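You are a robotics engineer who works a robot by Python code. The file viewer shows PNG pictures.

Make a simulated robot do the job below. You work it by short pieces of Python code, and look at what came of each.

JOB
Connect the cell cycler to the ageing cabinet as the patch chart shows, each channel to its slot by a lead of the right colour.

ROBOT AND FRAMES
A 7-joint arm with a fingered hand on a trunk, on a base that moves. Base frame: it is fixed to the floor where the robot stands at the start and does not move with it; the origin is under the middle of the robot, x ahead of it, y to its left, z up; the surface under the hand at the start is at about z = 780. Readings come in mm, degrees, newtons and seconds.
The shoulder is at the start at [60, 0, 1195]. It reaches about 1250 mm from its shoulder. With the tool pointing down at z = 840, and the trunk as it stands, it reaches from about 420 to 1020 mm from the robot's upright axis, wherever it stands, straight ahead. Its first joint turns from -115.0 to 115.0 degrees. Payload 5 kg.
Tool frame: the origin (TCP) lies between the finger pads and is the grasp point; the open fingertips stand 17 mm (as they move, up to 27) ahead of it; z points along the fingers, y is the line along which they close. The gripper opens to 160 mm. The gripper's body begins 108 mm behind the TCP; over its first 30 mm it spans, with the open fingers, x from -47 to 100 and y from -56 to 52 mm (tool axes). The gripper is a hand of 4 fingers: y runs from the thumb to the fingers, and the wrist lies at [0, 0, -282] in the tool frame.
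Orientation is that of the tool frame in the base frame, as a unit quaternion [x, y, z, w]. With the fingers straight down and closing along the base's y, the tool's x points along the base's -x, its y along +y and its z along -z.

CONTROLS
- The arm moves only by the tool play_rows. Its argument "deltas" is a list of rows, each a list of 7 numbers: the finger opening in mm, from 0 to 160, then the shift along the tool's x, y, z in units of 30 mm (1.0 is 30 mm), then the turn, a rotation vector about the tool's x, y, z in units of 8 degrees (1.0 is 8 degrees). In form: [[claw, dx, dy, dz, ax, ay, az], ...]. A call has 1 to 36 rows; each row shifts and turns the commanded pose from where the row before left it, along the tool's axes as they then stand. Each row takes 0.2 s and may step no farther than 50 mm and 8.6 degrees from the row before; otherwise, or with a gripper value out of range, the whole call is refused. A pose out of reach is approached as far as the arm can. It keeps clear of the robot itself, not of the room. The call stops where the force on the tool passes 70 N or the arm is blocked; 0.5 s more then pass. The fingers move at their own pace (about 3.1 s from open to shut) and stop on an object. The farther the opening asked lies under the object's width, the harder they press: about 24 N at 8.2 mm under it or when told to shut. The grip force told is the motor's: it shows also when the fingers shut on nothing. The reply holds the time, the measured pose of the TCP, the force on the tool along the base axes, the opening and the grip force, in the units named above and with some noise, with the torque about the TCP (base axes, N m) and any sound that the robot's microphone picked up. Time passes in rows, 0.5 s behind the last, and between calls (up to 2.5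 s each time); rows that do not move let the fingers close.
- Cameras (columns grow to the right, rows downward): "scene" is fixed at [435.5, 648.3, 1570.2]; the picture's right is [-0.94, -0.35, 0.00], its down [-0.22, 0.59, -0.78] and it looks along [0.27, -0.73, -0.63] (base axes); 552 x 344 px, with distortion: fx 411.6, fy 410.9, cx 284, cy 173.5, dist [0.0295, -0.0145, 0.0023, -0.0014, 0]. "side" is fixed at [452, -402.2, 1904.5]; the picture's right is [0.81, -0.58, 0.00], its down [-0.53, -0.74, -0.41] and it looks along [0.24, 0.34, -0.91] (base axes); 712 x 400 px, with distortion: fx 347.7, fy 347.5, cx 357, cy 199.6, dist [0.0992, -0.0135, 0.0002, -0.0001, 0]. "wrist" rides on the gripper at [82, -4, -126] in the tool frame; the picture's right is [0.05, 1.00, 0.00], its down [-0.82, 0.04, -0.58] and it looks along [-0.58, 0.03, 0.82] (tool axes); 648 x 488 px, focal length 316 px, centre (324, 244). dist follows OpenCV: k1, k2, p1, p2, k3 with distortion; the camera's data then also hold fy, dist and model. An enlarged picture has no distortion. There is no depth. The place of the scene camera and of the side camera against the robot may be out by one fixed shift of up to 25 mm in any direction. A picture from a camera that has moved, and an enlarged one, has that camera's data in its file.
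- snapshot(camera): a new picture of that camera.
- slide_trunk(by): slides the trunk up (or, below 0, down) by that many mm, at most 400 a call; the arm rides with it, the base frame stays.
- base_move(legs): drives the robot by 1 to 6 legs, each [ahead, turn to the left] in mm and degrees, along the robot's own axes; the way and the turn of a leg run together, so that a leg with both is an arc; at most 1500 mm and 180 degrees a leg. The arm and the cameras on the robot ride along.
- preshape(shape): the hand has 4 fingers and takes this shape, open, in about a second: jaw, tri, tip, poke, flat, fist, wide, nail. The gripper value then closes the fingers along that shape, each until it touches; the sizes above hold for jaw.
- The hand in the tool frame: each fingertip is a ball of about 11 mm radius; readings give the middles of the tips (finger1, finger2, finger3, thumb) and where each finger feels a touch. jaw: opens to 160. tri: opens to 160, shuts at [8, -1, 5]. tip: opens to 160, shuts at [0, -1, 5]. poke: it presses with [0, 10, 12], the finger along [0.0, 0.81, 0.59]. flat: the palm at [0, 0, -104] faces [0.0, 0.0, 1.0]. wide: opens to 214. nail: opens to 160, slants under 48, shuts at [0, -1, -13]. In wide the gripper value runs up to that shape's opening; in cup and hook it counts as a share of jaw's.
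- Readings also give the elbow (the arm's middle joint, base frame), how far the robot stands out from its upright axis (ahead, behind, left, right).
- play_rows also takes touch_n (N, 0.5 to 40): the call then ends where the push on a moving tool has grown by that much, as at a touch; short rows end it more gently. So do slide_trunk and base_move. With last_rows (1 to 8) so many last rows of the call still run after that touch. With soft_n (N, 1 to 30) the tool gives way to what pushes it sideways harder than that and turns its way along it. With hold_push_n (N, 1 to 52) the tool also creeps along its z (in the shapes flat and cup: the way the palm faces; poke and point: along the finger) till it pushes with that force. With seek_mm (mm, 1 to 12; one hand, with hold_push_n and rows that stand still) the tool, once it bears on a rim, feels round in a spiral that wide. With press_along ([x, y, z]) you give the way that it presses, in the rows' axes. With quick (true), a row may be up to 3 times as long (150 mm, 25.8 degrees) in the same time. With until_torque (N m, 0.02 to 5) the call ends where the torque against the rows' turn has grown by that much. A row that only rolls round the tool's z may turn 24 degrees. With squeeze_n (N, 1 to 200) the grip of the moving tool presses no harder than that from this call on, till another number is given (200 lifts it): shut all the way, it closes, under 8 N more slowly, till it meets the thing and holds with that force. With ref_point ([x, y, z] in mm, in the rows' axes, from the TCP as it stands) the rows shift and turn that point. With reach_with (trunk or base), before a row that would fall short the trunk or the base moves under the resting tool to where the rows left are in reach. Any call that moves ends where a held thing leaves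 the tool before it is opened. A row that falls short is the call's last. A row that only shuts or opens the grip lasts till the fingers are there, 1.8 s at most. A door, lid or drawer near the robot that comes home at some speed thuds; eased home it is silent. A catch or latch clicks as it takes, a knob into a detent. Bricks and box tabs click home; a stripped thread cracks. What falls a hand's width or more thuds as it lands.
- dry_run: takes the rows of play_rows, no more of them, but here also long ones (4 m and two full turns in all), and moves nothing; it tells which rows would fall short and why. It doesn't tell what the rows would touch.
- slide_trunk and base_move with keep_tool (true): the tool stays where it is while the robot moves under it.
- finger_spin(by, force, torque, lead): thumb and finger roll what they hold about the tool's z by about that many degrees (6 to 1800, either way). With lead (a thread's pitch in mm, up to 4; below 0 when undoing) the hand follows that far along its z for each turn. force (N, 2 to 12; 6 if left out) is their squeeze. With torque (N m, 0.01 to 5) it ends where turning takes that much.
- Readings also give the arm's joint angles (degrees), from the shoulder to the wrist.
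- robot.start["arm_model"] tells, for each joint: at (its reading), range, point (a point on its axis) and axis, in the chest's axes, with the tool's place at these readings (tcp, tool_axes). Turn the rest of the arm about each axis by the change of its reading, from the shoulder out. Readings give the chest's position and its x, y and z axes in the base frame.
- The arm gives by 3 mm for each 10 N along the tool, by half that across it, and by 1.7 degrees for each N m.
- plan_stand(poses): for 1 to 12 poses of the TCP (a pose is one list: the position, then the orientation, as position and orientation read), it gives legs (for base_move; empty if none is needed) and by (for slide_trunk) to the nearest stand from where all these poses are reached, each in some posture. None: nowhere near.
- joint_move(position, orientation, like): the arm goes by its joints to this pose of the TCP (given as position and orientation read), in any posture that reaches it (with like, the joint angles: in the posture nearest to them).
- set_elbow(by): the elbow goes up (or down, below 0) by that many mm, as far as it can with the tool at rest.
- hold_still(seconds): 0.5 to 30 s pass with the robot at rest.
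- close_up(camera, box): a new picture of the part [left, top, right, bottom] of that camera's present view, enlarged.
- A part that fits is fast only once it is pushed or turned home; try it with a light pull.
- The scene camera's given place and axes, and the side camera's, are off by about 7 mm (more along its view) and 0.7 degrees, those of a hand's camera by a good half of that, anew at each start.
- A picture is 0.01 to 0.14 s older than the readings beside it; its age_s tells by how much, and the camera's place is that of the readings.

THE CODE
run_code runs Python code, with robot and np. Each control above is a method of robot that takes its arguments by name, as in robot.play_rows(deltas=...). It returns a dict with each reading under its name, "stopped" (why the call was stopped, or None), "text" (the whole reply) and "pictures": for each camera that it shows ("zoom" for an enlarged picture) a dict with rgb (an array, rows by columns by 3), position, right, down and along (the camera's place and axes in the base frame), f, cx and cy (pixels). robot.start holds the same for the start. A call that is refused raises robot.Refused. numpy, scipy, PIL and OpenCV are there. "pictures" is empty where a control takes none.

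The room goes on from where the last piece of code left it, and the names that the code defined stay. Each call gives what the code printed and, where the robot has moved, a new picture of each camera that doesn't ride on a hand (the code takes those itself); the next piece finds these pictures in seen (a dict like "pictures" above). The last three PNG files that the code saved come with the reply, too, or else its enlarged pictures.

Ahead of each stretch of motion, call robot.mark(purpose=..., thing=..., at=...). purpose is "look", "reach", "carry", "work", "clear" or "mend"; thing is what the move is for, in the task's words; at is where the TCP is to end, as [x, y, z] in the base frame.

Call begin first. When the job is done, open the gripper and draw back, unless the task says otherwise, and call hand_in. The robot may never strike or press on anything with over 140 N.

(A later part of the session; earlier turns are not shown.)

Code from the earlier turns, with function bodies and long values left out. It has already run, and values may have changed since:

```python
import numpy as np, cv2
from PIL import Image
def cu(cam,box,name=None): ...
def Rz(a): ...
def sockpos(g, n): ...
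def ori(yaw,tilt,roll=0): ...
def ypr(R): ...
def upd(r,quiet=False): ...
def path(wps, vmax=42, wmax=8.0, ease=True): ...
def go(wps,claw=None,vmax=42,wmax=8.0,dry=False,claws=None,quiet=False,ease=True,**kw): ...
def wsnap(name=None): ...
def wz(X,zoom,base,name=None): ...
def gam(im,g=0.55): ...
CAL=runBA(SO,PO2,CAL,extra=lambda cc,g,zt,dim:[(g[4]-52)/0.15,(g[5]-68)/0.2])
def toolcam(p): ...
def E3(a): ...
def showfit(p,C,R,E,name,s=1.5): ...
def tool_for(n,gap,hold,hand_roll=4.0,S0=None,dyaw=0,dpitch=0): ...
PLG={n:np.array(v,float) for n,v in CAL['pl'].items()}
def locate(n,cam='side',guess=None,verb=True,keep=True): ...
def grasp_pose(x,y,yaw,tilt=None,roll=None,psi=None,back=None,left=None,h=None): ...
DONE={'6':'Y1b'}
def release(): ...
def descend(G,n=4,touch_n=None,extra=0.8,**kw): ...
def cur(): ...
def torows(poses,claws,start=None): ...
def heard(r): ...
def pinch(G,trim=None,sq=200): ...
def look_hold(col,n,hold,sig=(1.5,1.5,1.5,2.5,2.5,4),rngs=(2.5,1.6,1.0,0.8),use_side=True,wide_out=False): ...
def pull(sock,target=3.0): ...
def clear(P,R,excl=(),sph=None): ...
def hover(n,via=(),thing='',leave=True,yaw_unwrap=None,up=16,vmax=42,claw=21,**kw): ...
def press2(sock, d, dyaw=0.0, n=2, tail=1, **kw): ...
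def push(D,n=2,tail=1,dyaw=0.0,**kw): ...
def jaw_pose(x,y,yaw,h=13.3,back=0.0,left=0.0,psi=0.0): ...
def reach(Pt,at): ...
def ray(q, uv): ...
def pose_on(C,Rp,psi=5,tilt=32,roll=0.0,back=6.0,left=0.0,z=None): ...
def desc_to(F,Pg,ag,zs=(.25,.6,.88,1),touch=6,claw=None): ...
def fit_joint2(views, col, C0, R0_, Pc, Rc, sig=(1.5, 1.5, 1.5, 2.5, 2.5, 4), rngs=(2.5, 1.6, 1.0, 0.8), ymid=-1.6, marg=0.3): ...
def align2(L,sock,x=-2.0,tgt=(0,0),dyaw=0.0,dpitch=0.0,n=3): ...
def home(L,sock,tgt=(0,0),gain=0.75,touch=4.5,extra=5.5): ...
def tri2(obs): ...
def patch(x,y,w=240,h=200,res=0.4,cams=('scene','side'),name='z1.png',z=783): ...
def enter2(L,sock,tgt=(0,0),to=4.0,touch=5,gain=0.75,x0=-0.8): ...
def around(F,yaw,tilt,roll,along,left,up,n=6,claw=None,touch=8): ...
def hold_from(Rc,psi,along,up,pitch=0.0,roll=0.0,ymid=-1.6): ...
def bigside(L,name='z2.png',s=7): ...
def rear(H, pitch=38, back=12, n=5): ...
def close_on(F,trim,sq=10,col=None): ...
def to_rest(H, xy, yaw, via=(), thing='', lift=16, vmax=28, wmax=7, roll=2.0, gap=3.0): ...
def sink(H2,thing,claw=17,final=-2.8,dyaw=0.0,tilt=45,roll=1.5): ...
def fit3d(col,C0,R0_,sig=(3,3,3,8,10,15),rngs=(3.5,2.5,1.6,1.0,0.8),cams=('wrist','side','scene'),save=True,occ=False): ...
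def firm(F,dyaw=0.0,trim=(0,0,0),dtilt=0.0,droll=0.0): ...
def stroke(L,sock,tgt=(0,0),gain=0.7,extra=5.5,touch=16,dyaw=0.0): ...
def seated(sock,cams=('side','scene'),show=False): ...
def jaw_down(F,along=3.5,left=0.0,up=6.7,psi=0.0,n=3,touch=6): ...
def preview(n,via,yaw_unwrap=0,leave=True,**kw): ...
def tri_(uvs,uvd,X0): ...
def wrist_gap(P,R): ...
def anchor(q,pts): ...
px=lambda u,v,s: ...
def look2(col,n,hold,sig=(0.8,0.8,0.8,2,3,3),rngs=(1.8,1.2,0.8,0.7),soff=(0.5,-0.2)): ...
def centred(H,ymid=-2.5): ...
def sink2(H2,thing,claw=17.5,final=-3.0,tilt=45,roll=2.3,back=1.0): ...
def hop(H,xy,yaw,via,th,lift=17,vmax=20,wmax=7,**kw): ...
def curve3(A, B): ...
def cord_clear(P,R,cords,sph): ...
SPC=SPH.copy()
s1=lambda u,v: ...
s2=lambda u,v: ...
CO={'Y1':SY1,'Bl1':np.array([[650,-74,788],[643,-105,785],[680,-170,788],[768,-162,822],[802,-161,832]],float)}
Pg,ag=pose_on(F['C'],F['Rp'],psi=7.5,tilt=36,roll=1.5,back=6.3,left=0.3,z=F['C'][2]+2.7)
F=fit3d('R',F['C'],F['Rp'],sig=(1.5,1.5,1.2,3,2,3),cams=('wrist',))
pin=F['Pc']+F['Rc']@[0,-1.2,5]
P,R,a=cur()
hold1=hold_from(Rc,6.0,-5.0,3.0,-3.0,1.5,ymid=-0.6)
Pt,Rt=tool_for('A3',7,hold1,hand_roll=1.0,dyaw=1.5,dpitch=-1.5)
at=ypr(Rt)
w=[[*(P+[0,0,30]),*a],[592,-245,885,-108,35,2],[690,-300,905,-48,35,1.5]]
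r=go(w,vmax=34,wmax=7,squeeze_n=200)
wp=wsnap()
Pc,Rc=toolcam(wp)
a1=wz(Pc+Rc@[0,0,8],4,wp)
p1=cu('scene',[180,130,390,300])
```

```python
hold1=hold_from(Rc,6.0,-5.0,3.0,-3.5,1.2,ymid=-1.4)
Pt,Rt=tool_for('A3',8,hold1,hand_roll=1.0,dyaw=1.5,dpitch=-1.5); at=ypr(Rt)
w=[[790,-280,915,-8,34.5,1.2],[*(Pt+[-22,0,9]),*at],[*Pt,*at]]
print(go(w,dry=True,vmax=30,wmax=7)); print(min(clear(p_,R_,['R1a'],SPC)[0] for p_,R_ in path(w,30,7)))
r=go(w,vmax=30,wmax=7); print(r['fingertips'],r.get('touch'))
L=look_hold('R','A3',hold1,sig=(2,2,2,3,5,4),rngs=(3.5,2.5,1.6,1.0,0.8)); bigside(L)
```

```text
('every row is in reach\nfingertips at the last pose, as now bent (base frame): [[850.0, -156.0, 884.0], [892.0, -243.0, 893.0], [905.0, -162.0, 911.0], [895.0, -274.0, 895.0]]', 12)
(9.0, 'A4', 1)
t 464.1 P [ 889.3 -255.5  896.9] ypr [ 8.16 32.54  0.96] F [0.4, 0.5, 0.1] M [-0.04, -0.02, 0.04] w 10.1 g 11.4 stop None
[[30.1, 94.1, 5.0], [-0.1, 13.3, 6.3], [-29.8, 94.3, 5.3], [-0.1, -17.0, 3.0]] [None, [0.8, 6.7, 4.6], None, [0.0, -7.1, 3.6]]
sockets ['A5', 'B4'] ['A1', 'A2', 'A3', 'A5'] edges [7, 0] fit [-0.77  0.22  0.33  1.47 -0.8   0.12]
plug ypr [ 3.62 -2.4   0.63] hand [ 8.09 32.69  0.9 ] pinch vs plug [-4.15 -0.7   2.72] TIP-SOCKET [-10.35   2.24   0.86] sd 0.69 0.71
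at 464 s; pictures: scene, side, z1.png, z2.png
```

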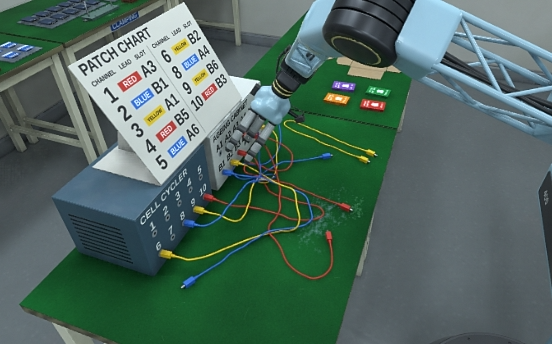

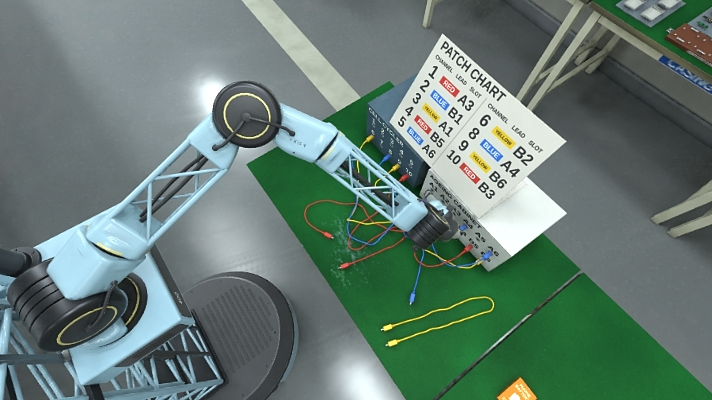

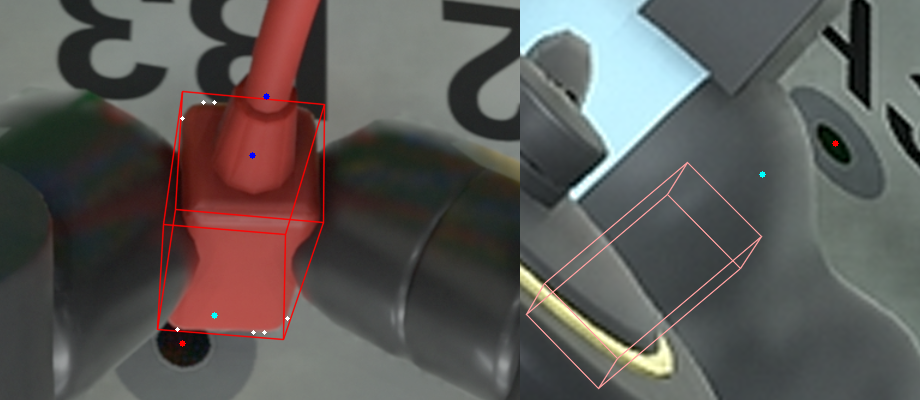

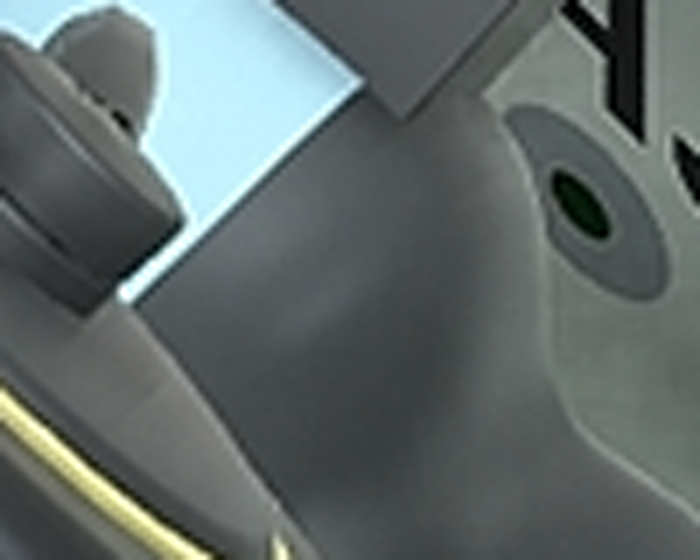

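```python
L=look2('R','A3',L['hold'],sig=(1.5,1,1.5,2.5,4,3))
```

```text
['A5', 'B4'] ['A1'] [0.12 0.16] [27, 11] [-0.89 -0.24  0.5   0.03  0.6   0.08]
plug [ 3.66 -1.83  0.71] hand [ 8.09 32.71  0.89] TIP-SOCKET [-11.22   2.14   1.04] pinch [-3.35  0.35  2.19]
at 464 s; pictures: z1.png
```

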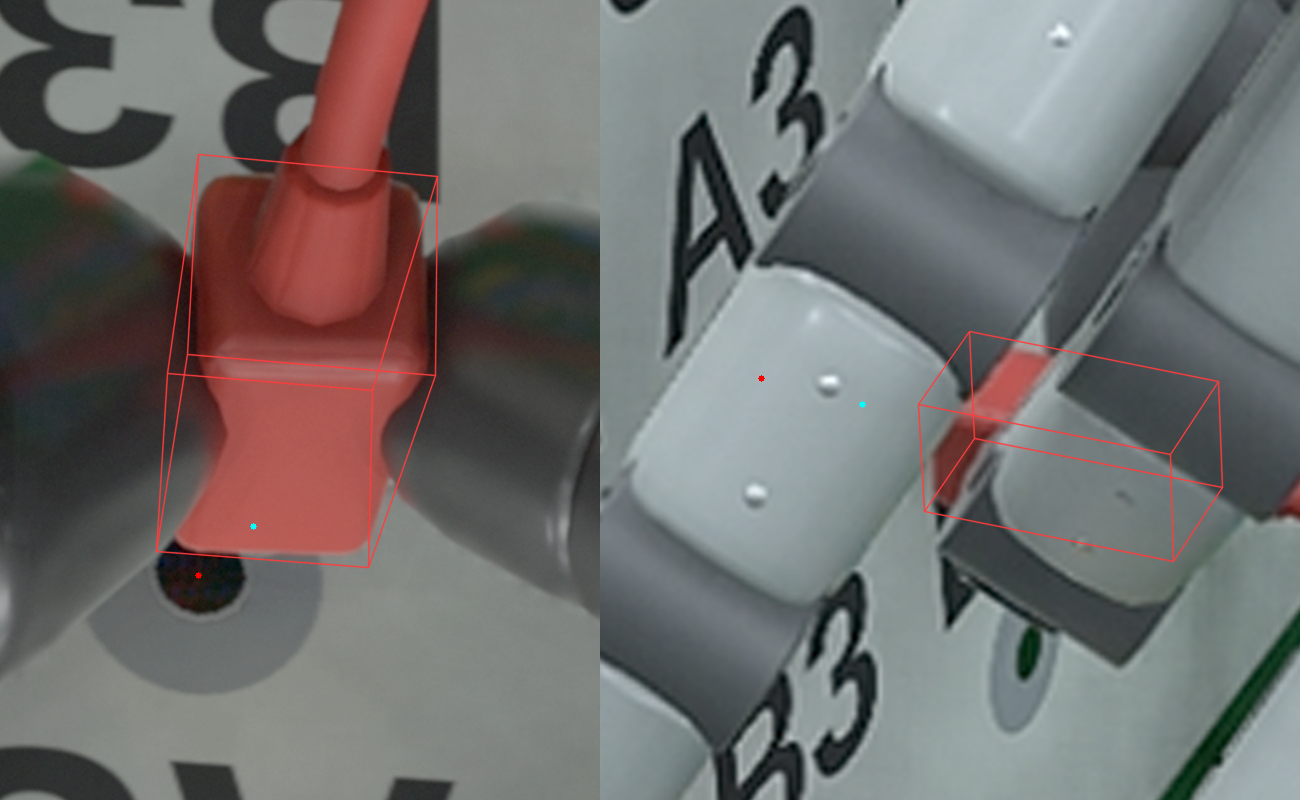

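```python
L['tip']=L['tip']+[0.3,0,0]
robot.mark(purpose='work',thing='red plug into slot A3',at=[float(x) for x in L['Pc']+[21,-2,-1]])
align2(L,'A3',x=-3.3,tgt=(0.2,0.2),n=3)
L=look2('R','A3',L['hold'])
```

```text
t 465.5 P [ 898.8 -257.6  897. ] ypr [ 8.02 32.54  0.89] F [-0.1, 1.1, -0.8] M [0.01, -0.03, -0.03] w 10.1 g 11.3 stop None
['A5', 'B4'] ['A1'] [0.11 0.17] [27, 12] [-0.16 -0.01  0.13  0.18 -0.41 -0.22]
plug [ 3.76 -2.21  0.54] hand [ 8.02 32.68  0.95] TIP-SOCKET [-2.54  0.08  0.56] pinch [-3.18  0.36  2.08]
at 466 s; pictures: scene, side, z1.png
```

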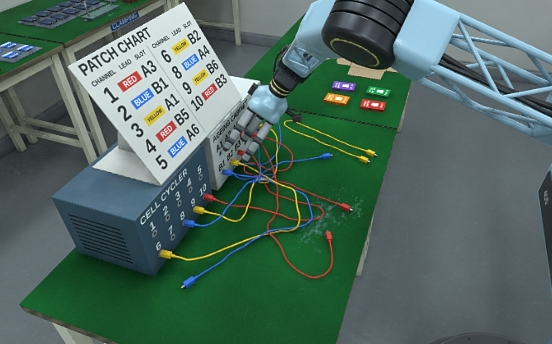

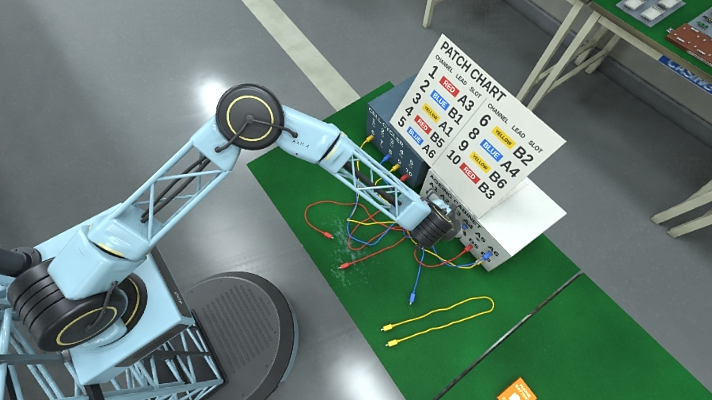

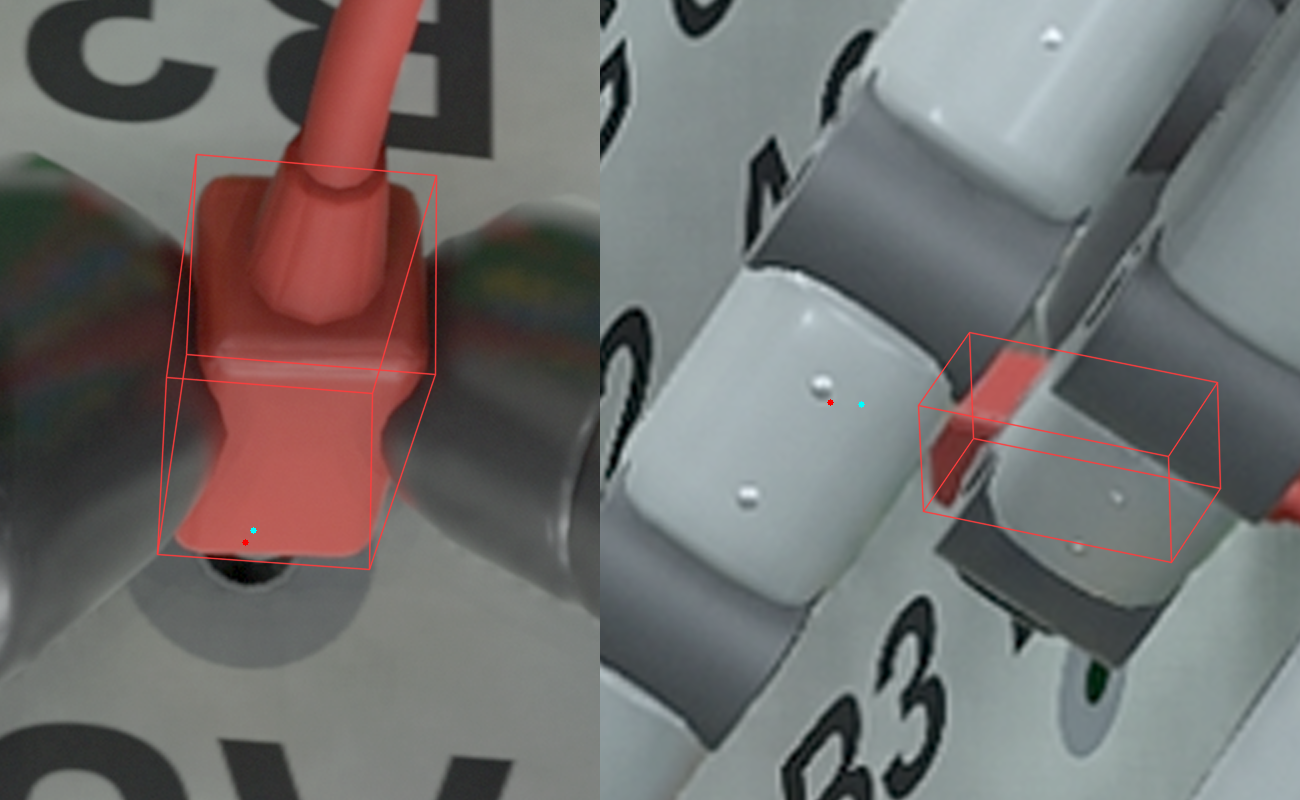

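```python
Pc,Rc=L['Pc'],L['Rc']
ps=[(Pc+np.array(d),Rc) for d in ([1.3,0,-0.3],[2.7,0,-0.4],[4.1,0,-0.4],[5.5,0,-0.4],[6.6,0,-0.4])]
r=upd(robot.play_rows(deltas=torows(ps,[0]*len(ps),(Pc,Rc)),touch_n=7)); print(heard(r),r.get('touch'))
L=look2('R','A3',L['hold'])
if not r['stopped'] and (L['tip']-sockpos(CAL['g'],'A3'))[0]>2.5:
    Pc,Rc=L['Pc'],L['Rc']; pin=Pc+Rc@[0,-1.2,5]; a=ypr(Rc); ps=[]
    for k in (.2,.5,.8,1):
        R_=ori(a[0]+0.3*k,a[1]+11*k,a[2]); ps.append((pin+[2.5*k,0.5*k,0]-R_@[0,-1.2,5],R_))
    r=upd(robot.play_rows(deltas=torows(ps,[0]*len(ps),(Pc,Rc)),touch_n=9)); print(heard(r),r.get('touch'))
    S0=sockpos(CAL['g'],'A3'); Rp_=E3([3,-1,0]); F=fit3d('R',S0+[6,0.3,0]-Rp_[:,0]*23.15,Rp_,sig=(1.5,0.7,0.7,2,3,4),cams=('wrist','side'),occ=True,rngs=(2.5,1.6,1.0,0.8))
    print('tip',F['C']+F['Rp'][:,0]*23.15-S0,'pinch',F['Rp'].T@(F['Pc']+F['Rc']@[0,-1.2,5]-F['C']))
```

```text
t 467.3 P [ 902.6 -259.6  895.8] ypr [ 8.16 32.54  0.96] F [-2.0, 1.1, 0.6] M [0.01, -0.02, 0.04] w 10.3 g 18.2 stop None
[] [None, [-0.3, 4.9, 5.0], None, [0.6, -6.8, 3.6]]
['A5', 'B4'] ['A1'] [0.11 0.18] [28, 12] [-0.1   0.27  0.07  1.99  0.05 -0.28]
plug [ 5.77 -2.21  0.14] hand [ 8.04 32.71  0.91] TIP-SOCKET [ 1.74  0.04 -0.1 ] pinch [-3.07  0.18  2.01]
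at 467 s; pictures: scene, side, z1.png
```

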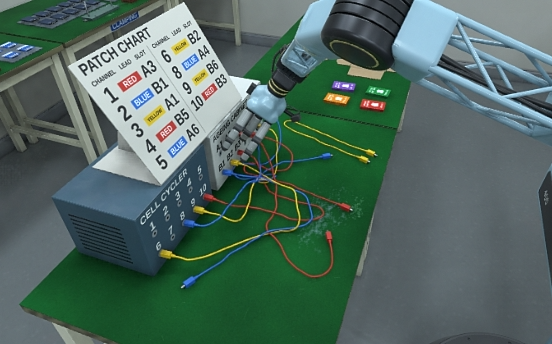

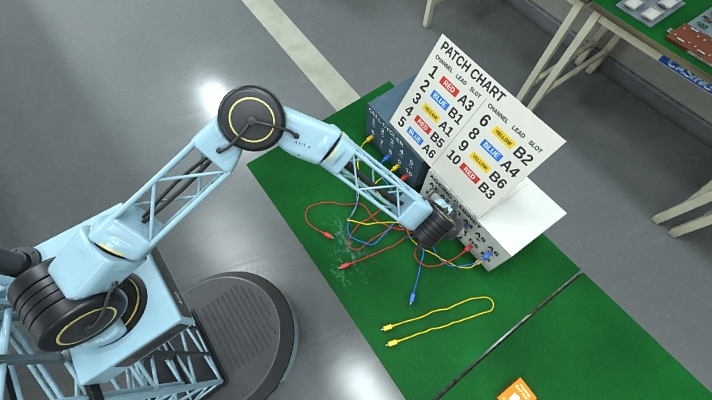

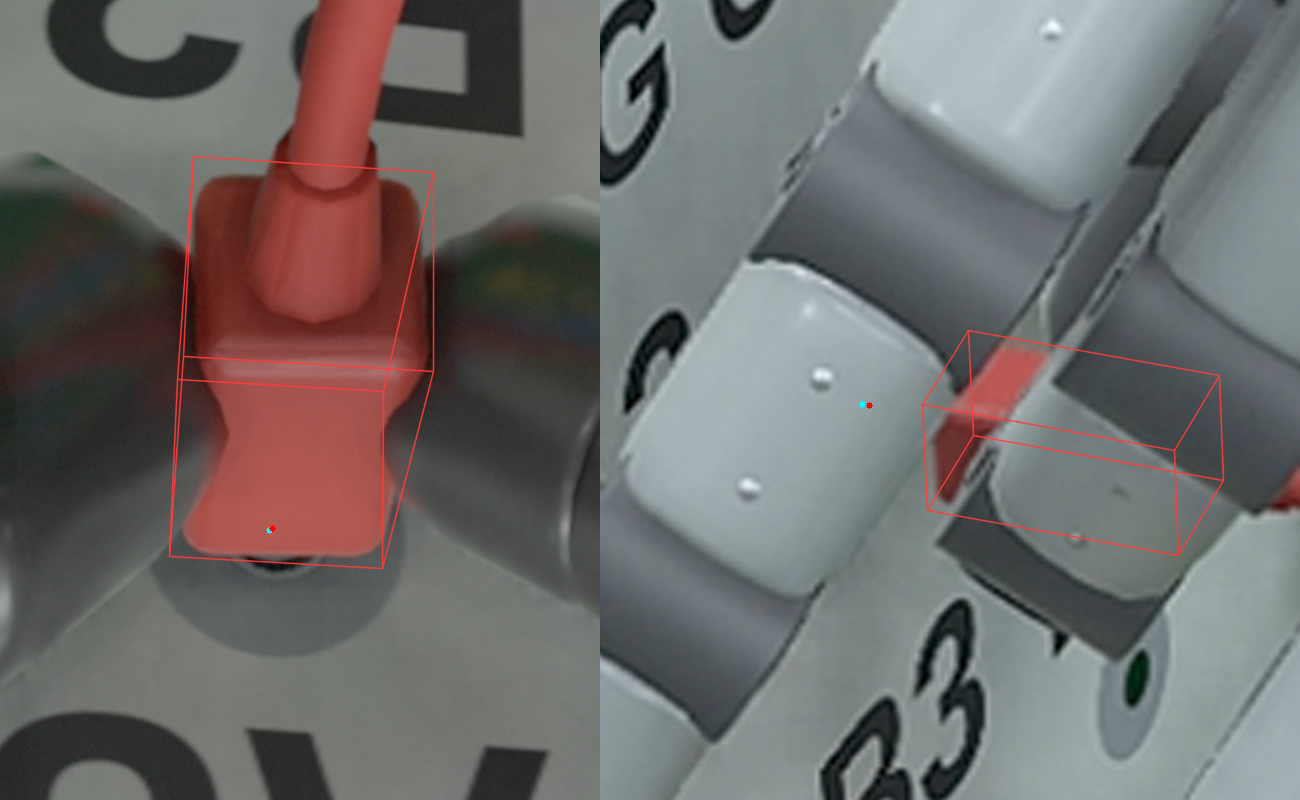

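```python
Pc,Rc=L['Pc'],L['Rc']; pin=Pc+Rc@[0,-1.2,5]; a=ypr(Rc); ps=[]
for dt,dx,dy in ((0.5,1.0,0.9),(2,2.2,1.4),(5,3.2,1.6),(8.5,4.0,1.6),(11,4.6,1.6)):
    R_=ori(a[0],a[1]+dt,a[2]); ps.append((pin+[dx,dy,0.2]-R_@[0,-1.2,5],R_))
r=upd(robot.play_rows(deltas=torows(ps,[0]*len(ps),(Pc,Rc)),touch_n=9)); print(heard(r),r.get('touch'))
S0=sockpos(CAL['g'],'A3'); Rp_=E3([3,-1,0]); F=fit3d('R',S0+[6,0.3,0]-Rp_[:,0]*23.15,Rp_,sig=(1.5,0.7,0.7,2,3,4),cams=('wrist','side'),occ=True,rngs=(2.5,1.6,1.0,0.8))
print('tip',F['C']+F['Rp'][:,0]*23.15-S0,'pinch',F['Rp'].T@(F['Pc']+F['Rc']@[0,-1.2,5]-F['C']))
```

```text
t 468.8 P [ 904.9 -259.7  894.7] ypr [ 8.12 43.26  0.86] F [-6.7, -1.1, -4.4] M [-0.03, 0.14, 0.0] w 10.9 g 24.2 stop None
[] [None, [0.0, 5.9, 5.4], None, [0.1, -7.0, 3.5]]
C [ 911.74 -258.46  889.08] ypr [ 3.44  0.03 -2.16] edges [9, 7] fit [-1.52  0.13 -1.47  0.44  1.03 -2.15]
tip [ 4.5   0.53 -1.92] pinch [-3.02 -0.1   1.17]
at 469 s; pictures: scene, side, z1.png
```

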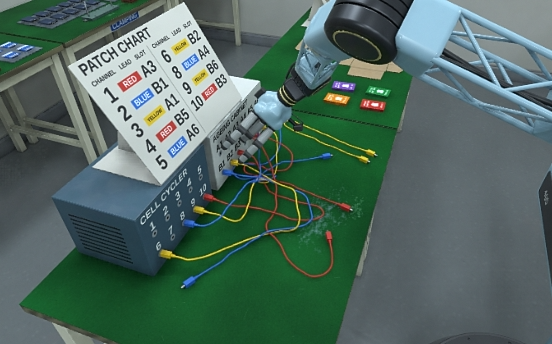

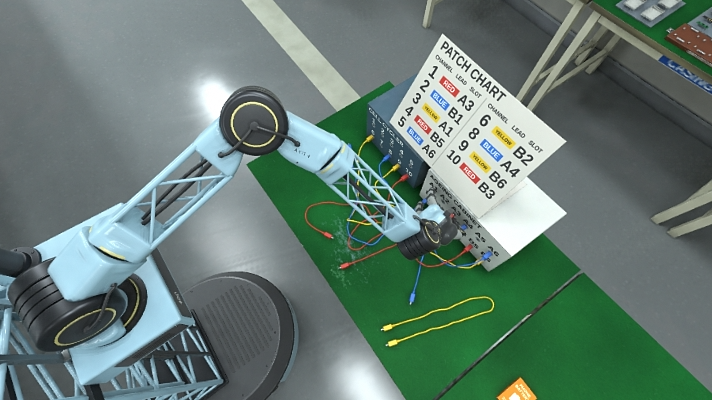

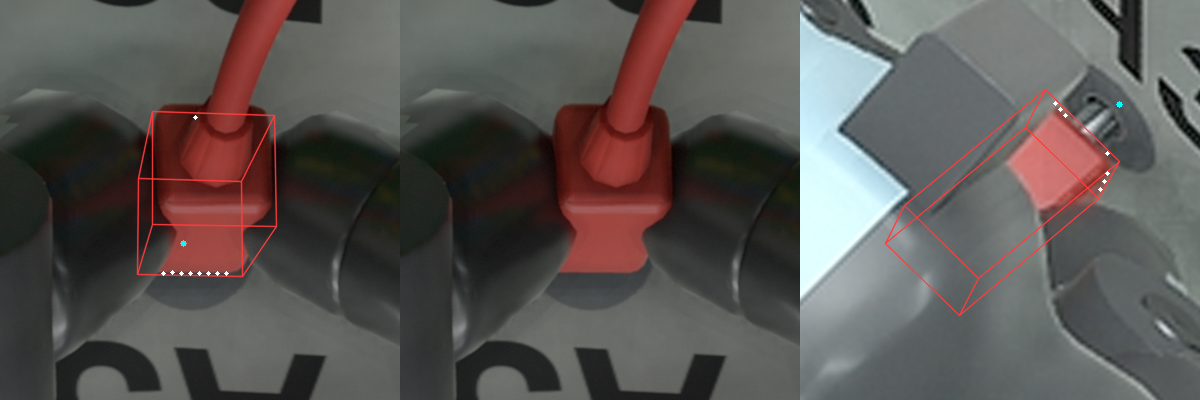

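```python
Pc,Rc=F['Pc'],F['Rc']; a=ypr(Rc); tip=S0+[3.0,0.2,-0.8]; tt=Rc.T@(tip-Pc); ps=[]
for dt,dyw,dx in ((-2.5,0,-0.5),(-5,0.2,0),(-5.5,0.4,1.3),(-5.5,0.6,2.6),(-5.5,0.8,3.9),(-5.5,0.9,5.2),(-5.5,1,6.5),(-5.5,1,7.6),(-5.5,1,7.6)):
    R_=ori(a[0]+dyw,a[1]+dt,a[2]); ps.append((tip+[dx,0,0]-R_@tt,R_))
r=upd(robot.play_rows(deltas=torows(ps,[0]*len(ps),(Pc,Rc)),touch_n=14)); print(heard(r),r.get('touch'))
if heard(r): print('pull',pull('A3',4.0))
Rp_=E3([3.5,-1,0]); F=fit3d('R',S0+[9,0.3,0]-Rp_[:,0]*23.15,Rp_,sig=(1.5,0.7,0.7,2,3,4),cams=('wrist','side'),occ=True,rngs=(2.5,1.6,1.0,0.8))
print('tip',F['C']+F['Rp'][:,0]*23.15-S0,'pinch',F['Rp'].T@(F['Pc']+F['Rc']@[0,-1.2,5]-F['C']))
```

```text
t 470.8 P [ 910.6 -259.9  897.7] ypr [ 9.23 37.79  1.09] F [-15.1, 2.0, -3.4] M [0.01, 0.13, 0.1] w 10.6 g 23.8 stop None
[] [None, [0.2, 6.8, 4.1], [-38.1, 94.1, 10.8], [-0.5, -6.0, 3.2]]
C [ 915.53 -259.16  889.97] ypr [ 4.17  1.06 -2.63] edges [8, 0] fit [-0.75 -0.41 -0.59  0.67  2.06 -2.62]
tip [ 8.27  0.12 -1.44] pinch [-2.46 -0.93  2.39]
at 471 s; pictures: scene, side, z1.png
```

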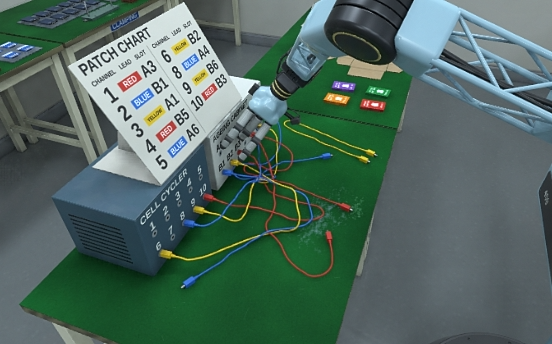

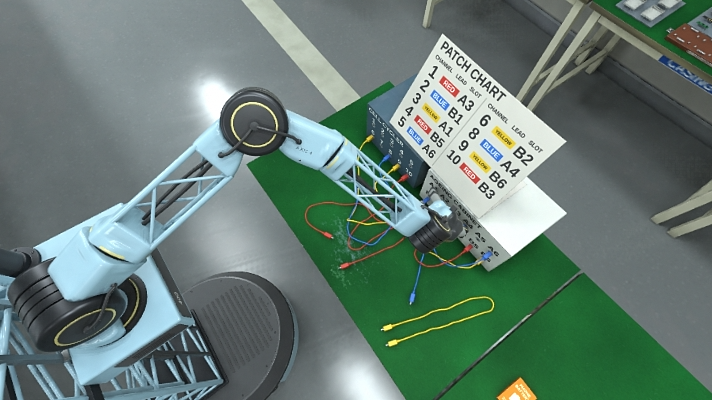

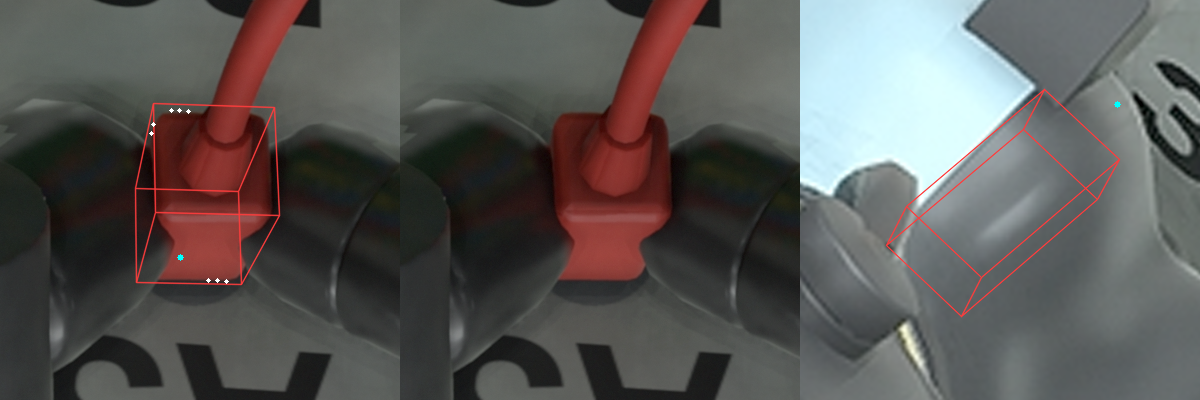

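```python
r=push([2.2,0.7,-1.0],n=3,tail=1,dyaw=0.3,touch_n=8)
if heard(r): print('pull',pull('A3',4.0))
L=look2('R','A3',F['hold'],sig=(1.5,0.8,0.8,2,3,3))
```

```text
t 471.8 P [ 912.5 -260.2  898.5] ypr [ 9.7  37.8   1.05] F [-19.5, 0.8, -2.9] M [0.02, 0.08, 0.28] w 10.6 g 24.0 stop None
['heard: snap'] None [None, [0.8, 7.1, 5.3], [-37.0, 93.5, 9.1], [-0.1, -6.0, 3.2]]
t 472.9 P [ 910.2 -258.   897.1] ypr [ 9.23 38.26  1.05] F [6.8, -2.4, -3.1] M [0.01, -0.02, -0.08] w 10.1 g 23.9 stop None
[] [6.23, -1.72, -3.33] [None, [0.0, 6.1, 5.3], [-38.2, 94.0, 10.0], [0.1, -6.9, 3.5]]
pull 6.23
['A1', 'A5', 'B4'] ['B4'] [-0.03  0.06] [24, 0] [ 1.49 -0.76 -0.21 -0.71 -0.83  2.21]
plug [ 3.41 -0.36 -0.52] hand [ 9.21 38.3   1.03] TIP-SOCKET [10.35  0.65 -0.19] pinch [-3.9  -0.12  2.67]
at 473 s; pictures: scene, side, z1.png
```

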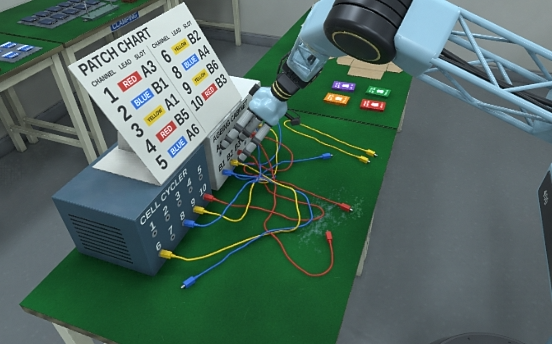

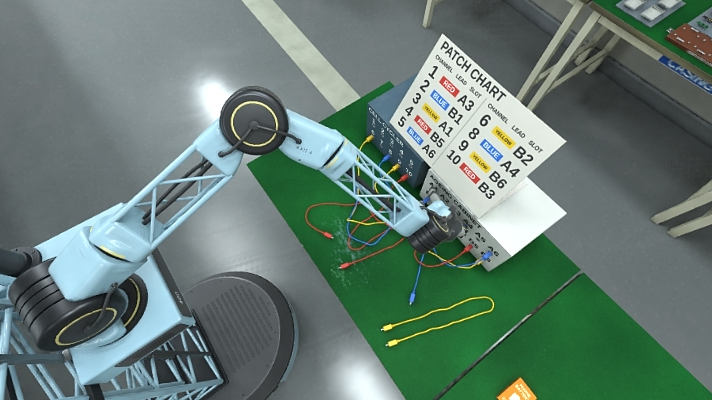

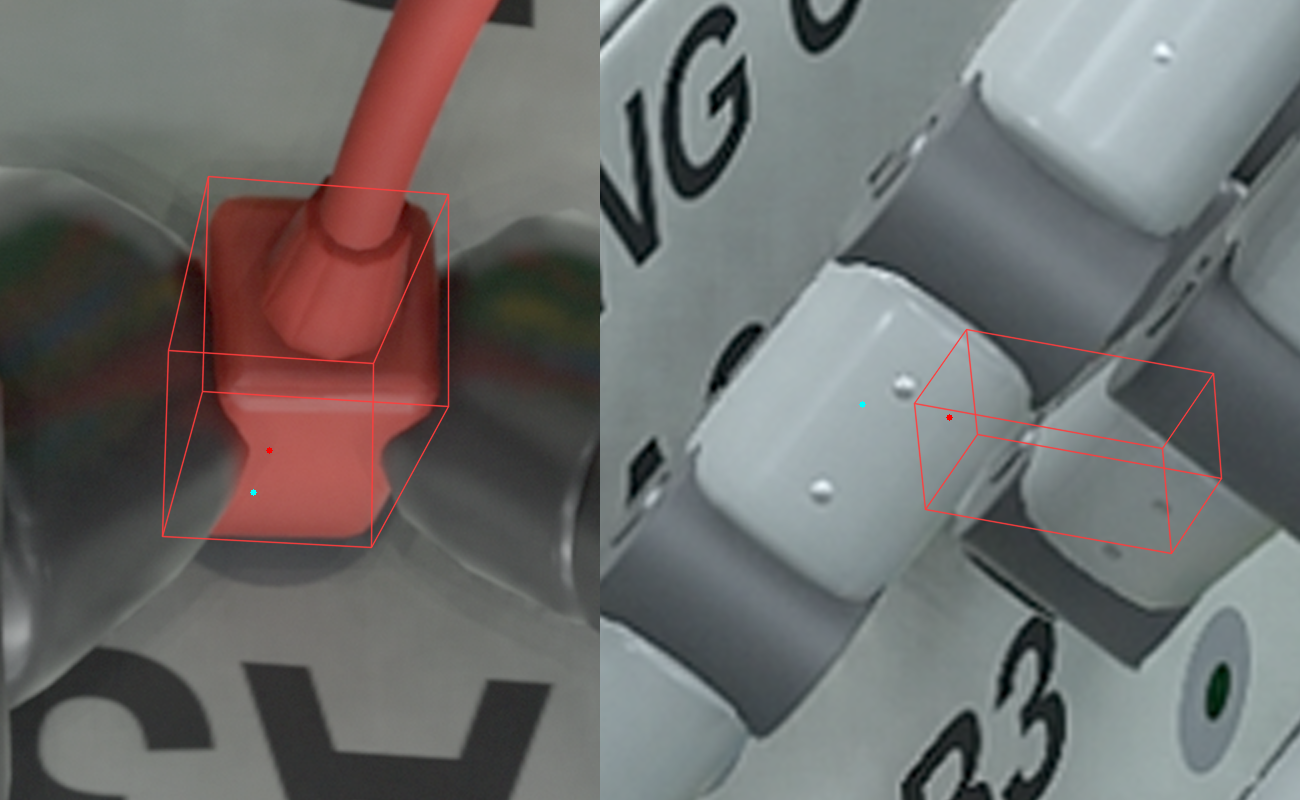

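```python
release(); DONE['A3']='R1a'; PLG.pop('R1a')
for n in ['Y3a','Y3b','Bl3b','R3a','R1b']: locate(n)
kw=dict(psi=4,tilt=39,left=1.5,back=7.2)
via=[[810,-290,945,30,39,0.5],[700,-365,925,90,39,0],[605,-400,872,148,39,-0.5]]
print(preview('Y3a',via,**kw))
Pg,ag=grasp_pose(*PLG['Y3a'],**kw); P,R,a=cur(); print(a,ag,clear(Pg,ori(*ag),['Y3a']))
ps=[(np.array(v[:3],float),ori(*v[3:])) for v in via]+[(Pg,ori(*ag)),(np.array([556,-444,808.]),ori(172,45,2)),(np.array([680,-390,900.]),ori(100,45,2)),(np.array([800,-250,930.]),ori(40,45,2)),(np.array([893,-152,897.]),ori(7,45,1))]
print(robot.dry_run(deltas=torows(ps,[21]*len(ps),(P,R)))['text'])
```

```text
t 475.3 P [ 911.3 -259.3  896.5] ypr [ 9.33 38.26  1.01] F [-1.2, 0.2, 0.4] M [-0.01, -0.01, 0.07] w 22.3 g 0.1 stop None
Y3a side [ 563.8  -400.06  161.97] moved [-0.04 -0.01 -0.12] n 54 res 0.18
Y3b side [ 549.9  -441.81  161.85] moved [-0.11  0.05  0.05] n 54 res 0.11
Bl3b side [ 679.57 -376.65 -145.33] moved [ 0.04 -0.25 -1.46] n 53 res 0.11
R3a side [ 564.51 -170.21  166.16] moved [-0.6   1.31 -2.96] n 54 res 0.08
R1b side [577.89 -51.12 -64.24] moved [-0.22  0.12  0.85] n 55 res 0.12
((43.9, 'Y3b', 3), 24)
[ 9.33 38.26  1.01] [165.97  39.    -0.7 ] [(2.6, 'Y3b', 3), (51.8, 'Bl3b', 2), (163.5, 'R3a', 2)]
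every row is in reach
fingertips at the last pose, as now bent (base frame): [[859.0, -58.0, 876.0], [890.0, -131.0, 895.0], [901.0, -53.0, 918.0], [894.0, -171.0, 896.0]]
at 475 s; pictures: scene, side, 1552_zoom.png, 1553_zoom.png, 1554_zoom.png
```

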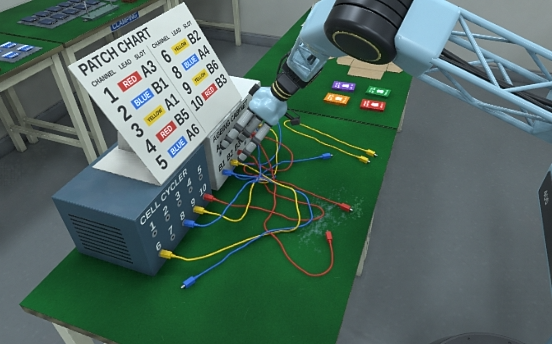

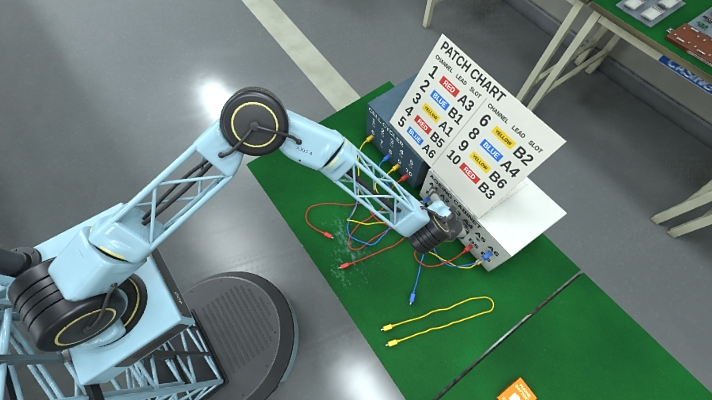

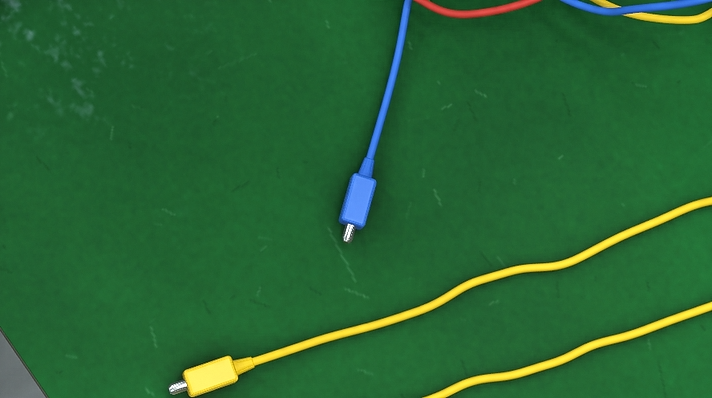

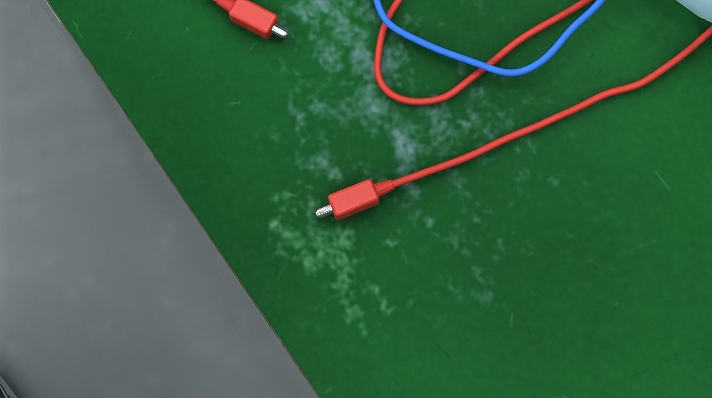

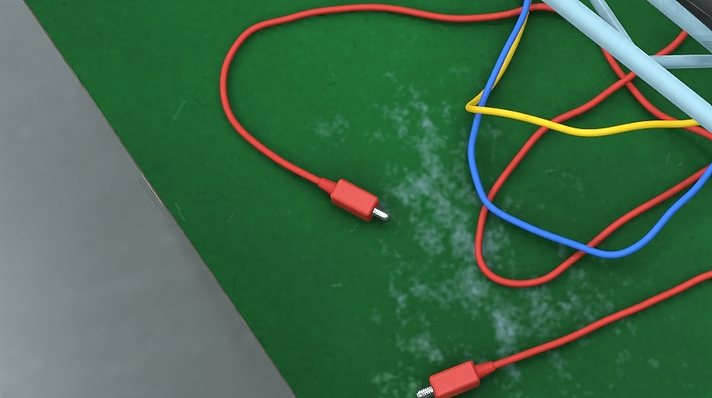

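```python
G=hover('Y3a',via,'yellow lead, plug for slot A1',claw=19.5,**kw)
Image.fromarray(np.hstack([seated(s) for s in ('A3','A4','B2','B1')])).save('z2.png')
p1=cu('scene',[180,110,390,300]); Image.fromarray(cv2.resize(gam(p1['rgb'],.8),None,fx=2.5,fy=2.5,interpolation=cv2.INTER_CUBIC)).save('z3.png')
```

```text
rows 24 least clearance (10.8, 'Y3b', 3) at grasp [(2.6, 'Y3b', 3), (51.8, 'Bl3b', 2), (163.5, 'R3a', 2)]
t 480.6 P [ 572.5 -405.2  819.2] ypr [166.29  39.01  -0.51] F [-0.4, 0.1, 0.5] M [0.0, -0.03, 0.01] w 19.7 g 0.0 stop None
pinch vs plug centre (along, left, up) [-4.46  3.03 27.49] ball height 33.9 psi 4.3 tilt, roll [39.08 -0.49] n 43 C [ 563.87 -399.96  786.85]
A3 face-socket [-0.63 -0.28 -0.07] ypr [ 3.19 -1.64  0.44] edges [52, 58]
A4 face-socket [-0.96  0.28 -0.1 ] ypr [-2.53 -1.4  -0.27] edges [53, 57]
B2 face-socket [-0.72  0.18  0.16] ypr [-1.1   2.15  3.46] edges [54, 57]
B1 face-socket [-0.61 -0.09  0.24] ypr [3.2  1.87 5.36] edges [54, 55]
at 481 s; pictures: scene, side, z1.png, z2.png, z3.png
```

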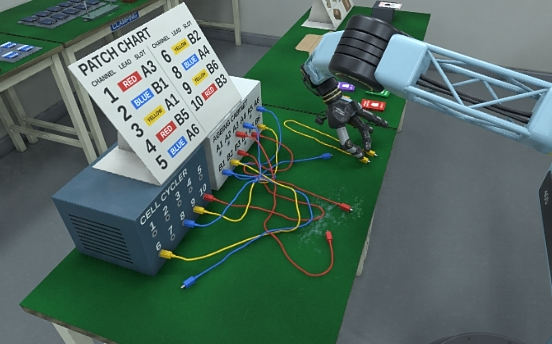

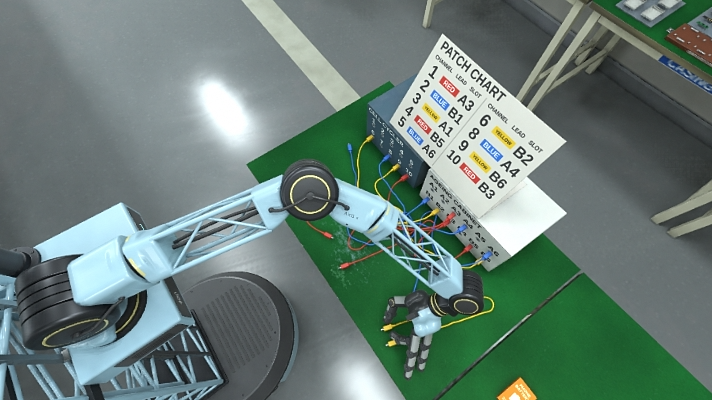

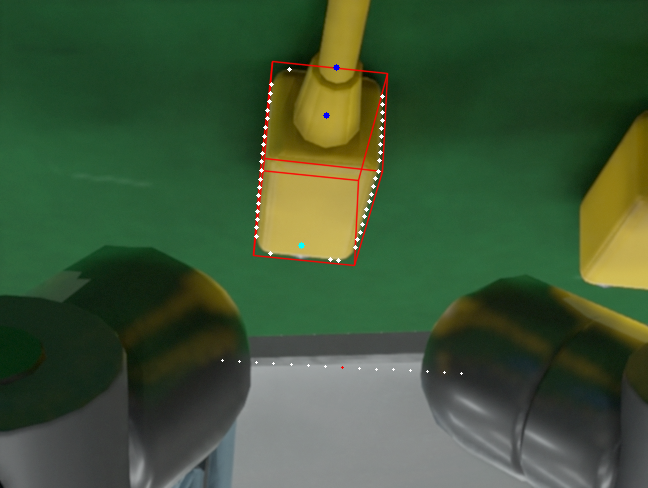

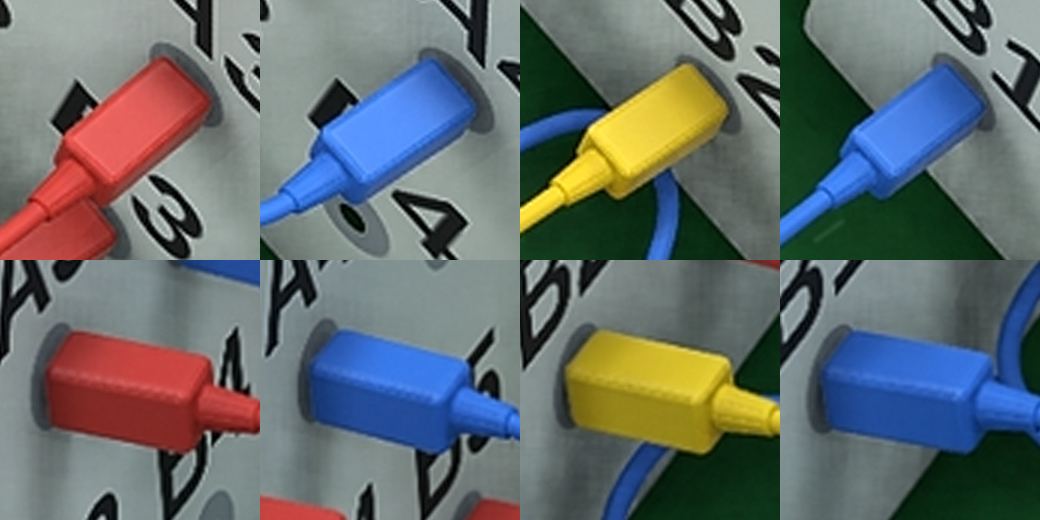

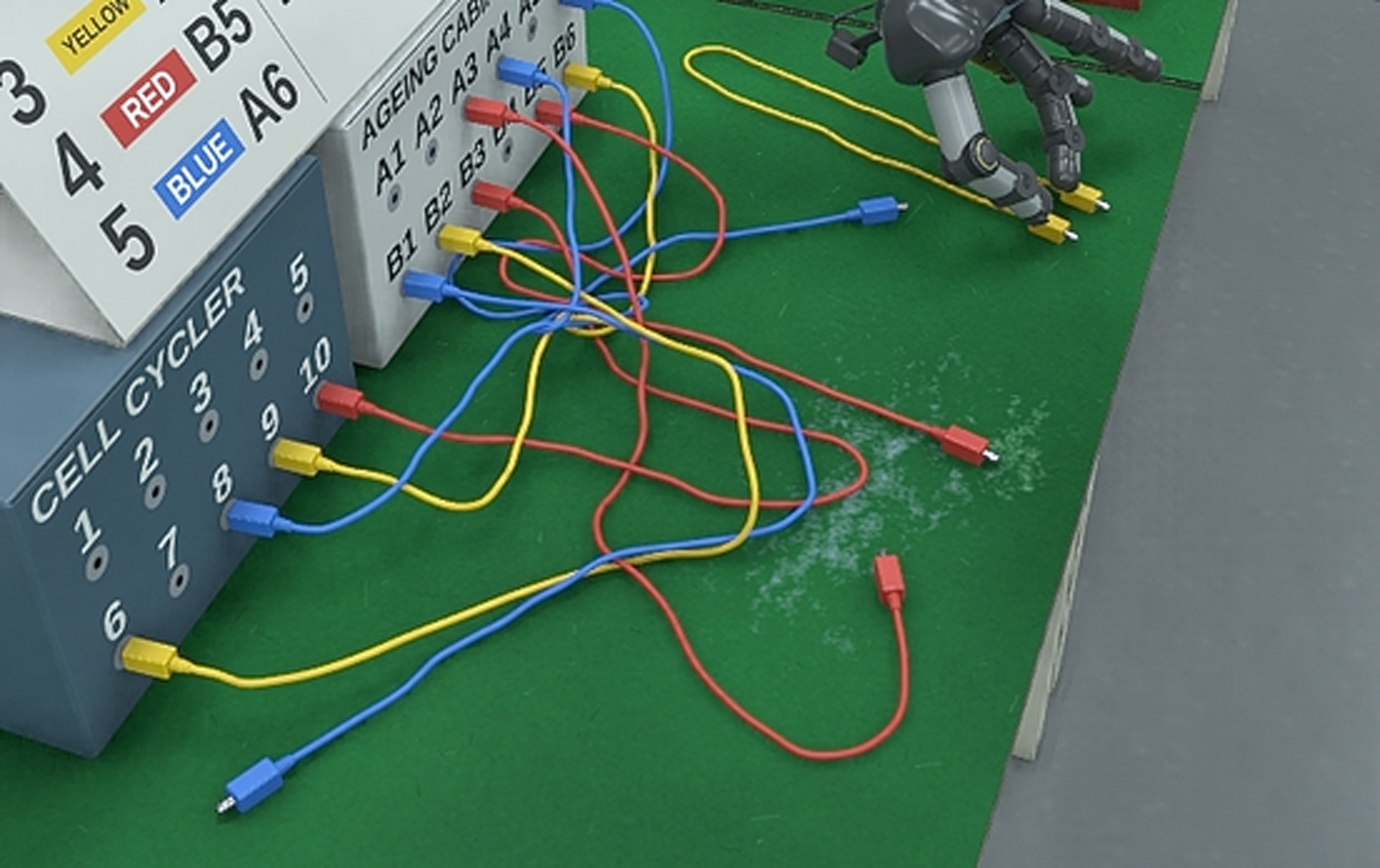

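```python
Fp=fit3d('Y',[549.9,-441.8,786.8],Rz(161.8),sig=(2,2,0.7,3,0.5,0.5),cams=('wrist',),save=False)
G=descend(G,n=4,extra=1.2,left=1.5,back=7.5)
```

```text
C [ 549.47 -442.04  786.42] ypr [162.22  -0.18   0.27] edges [47] fit [ 0.34  0.36 -0.38  0.42 -0.18  0.27]
t 481.8 P [ 573.8 -403.8  798.7] ypr [165.68  38.91  -0.55] F [1.5, 0.9, 5.4] M [0.04, -0.02, 0.01] w 19.7 g 0.0 stop None
shift [  3.25   0.45 -20.34] touch [None, [2.8, 36.6, 4.6], None, [8.1, -24.8, 18.7]]
pinch vs plug centre (along, left, up) [-6.61  0.96  8.07] ball height 14.4 psi 3.8 tilt, roll [39.02 -0.46] n 41 C [ 564.73 -398.83  786.37]
at 482 s; pictures: scene, side, z1.png
```

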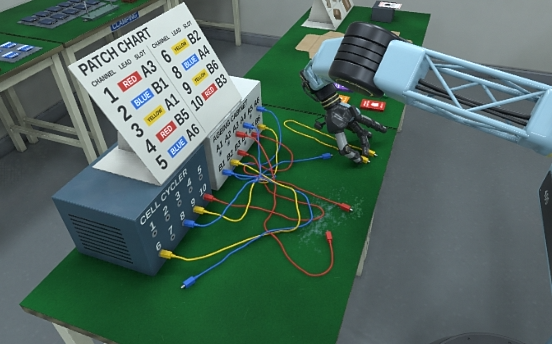

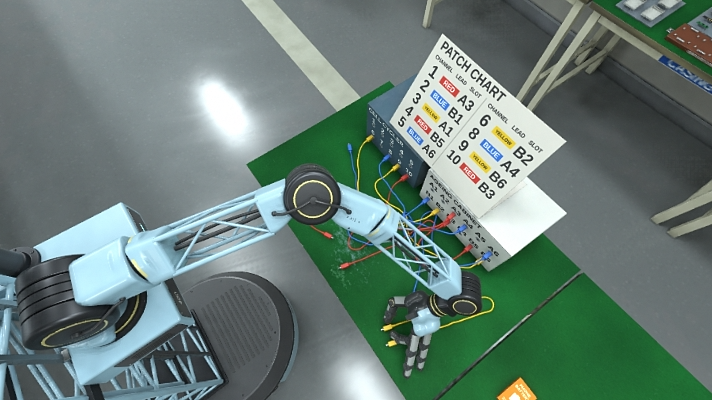

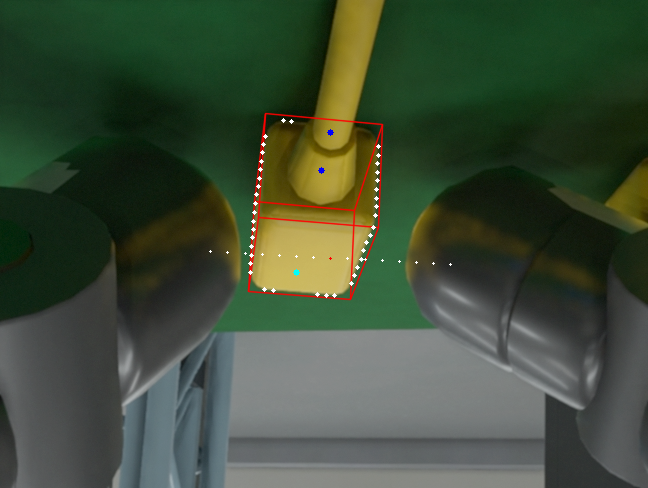

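```python
H=pinch(G,None,sq=10); Image.open('z1.png').save('z2.png')
pa,_=locate('Y3b',cam='scene',keep=False); pb,_=locate('Y3b',cam='side',keep=False)
Fp=fit3d('Y',[550.0,-441.5,786.4],Rz(162),sig=(2,2,0.7,3,0.5,0.5),cams=('wrist',))
```

```text
t 483.3 P [ 574.1 -403.9  799.1] ypr [165.71  38.79  -0.45] F [0.8, 0.1, 7.2] M [-0.27, 0.03, 0.04] w 8.7 g 10.2 stop None
[[29.7, 120.6, -11.8], [-0.2, 10.6, 6.2], [-29.4, 112.9, -7.1], [-0.3, -20.0, 4.8]] [[35.6, 121.6, -5.1], [1.4, 3.3, 7.2], None, [3.5, -13.4, 11.0]]
held: pinch vs plug [-6.95  3.91  7.21] plug ypr [161.87  -0.47  14.17] psi 4.0 edge offsets thumb/finger 2.55 -0.84 n 24
Y3b scene [ 549.81 -441.71  161.83] moved [-0.09  0.11 -0.02] n 53 res 0.15
Y3b side [ 550.01 -441.92  161.78] moved [ 0.11 -0.11 -0.08] n 51 res 0.1
C [ 549.9  -441.87  786.2 ] ypr [162.96  -0.04   0.22] edges [20] fit [-0.02  0.38 -0.2   0.96 -0.04  0.22]
at 483 s; pictures: scene, side, z2.png, z1.png
```

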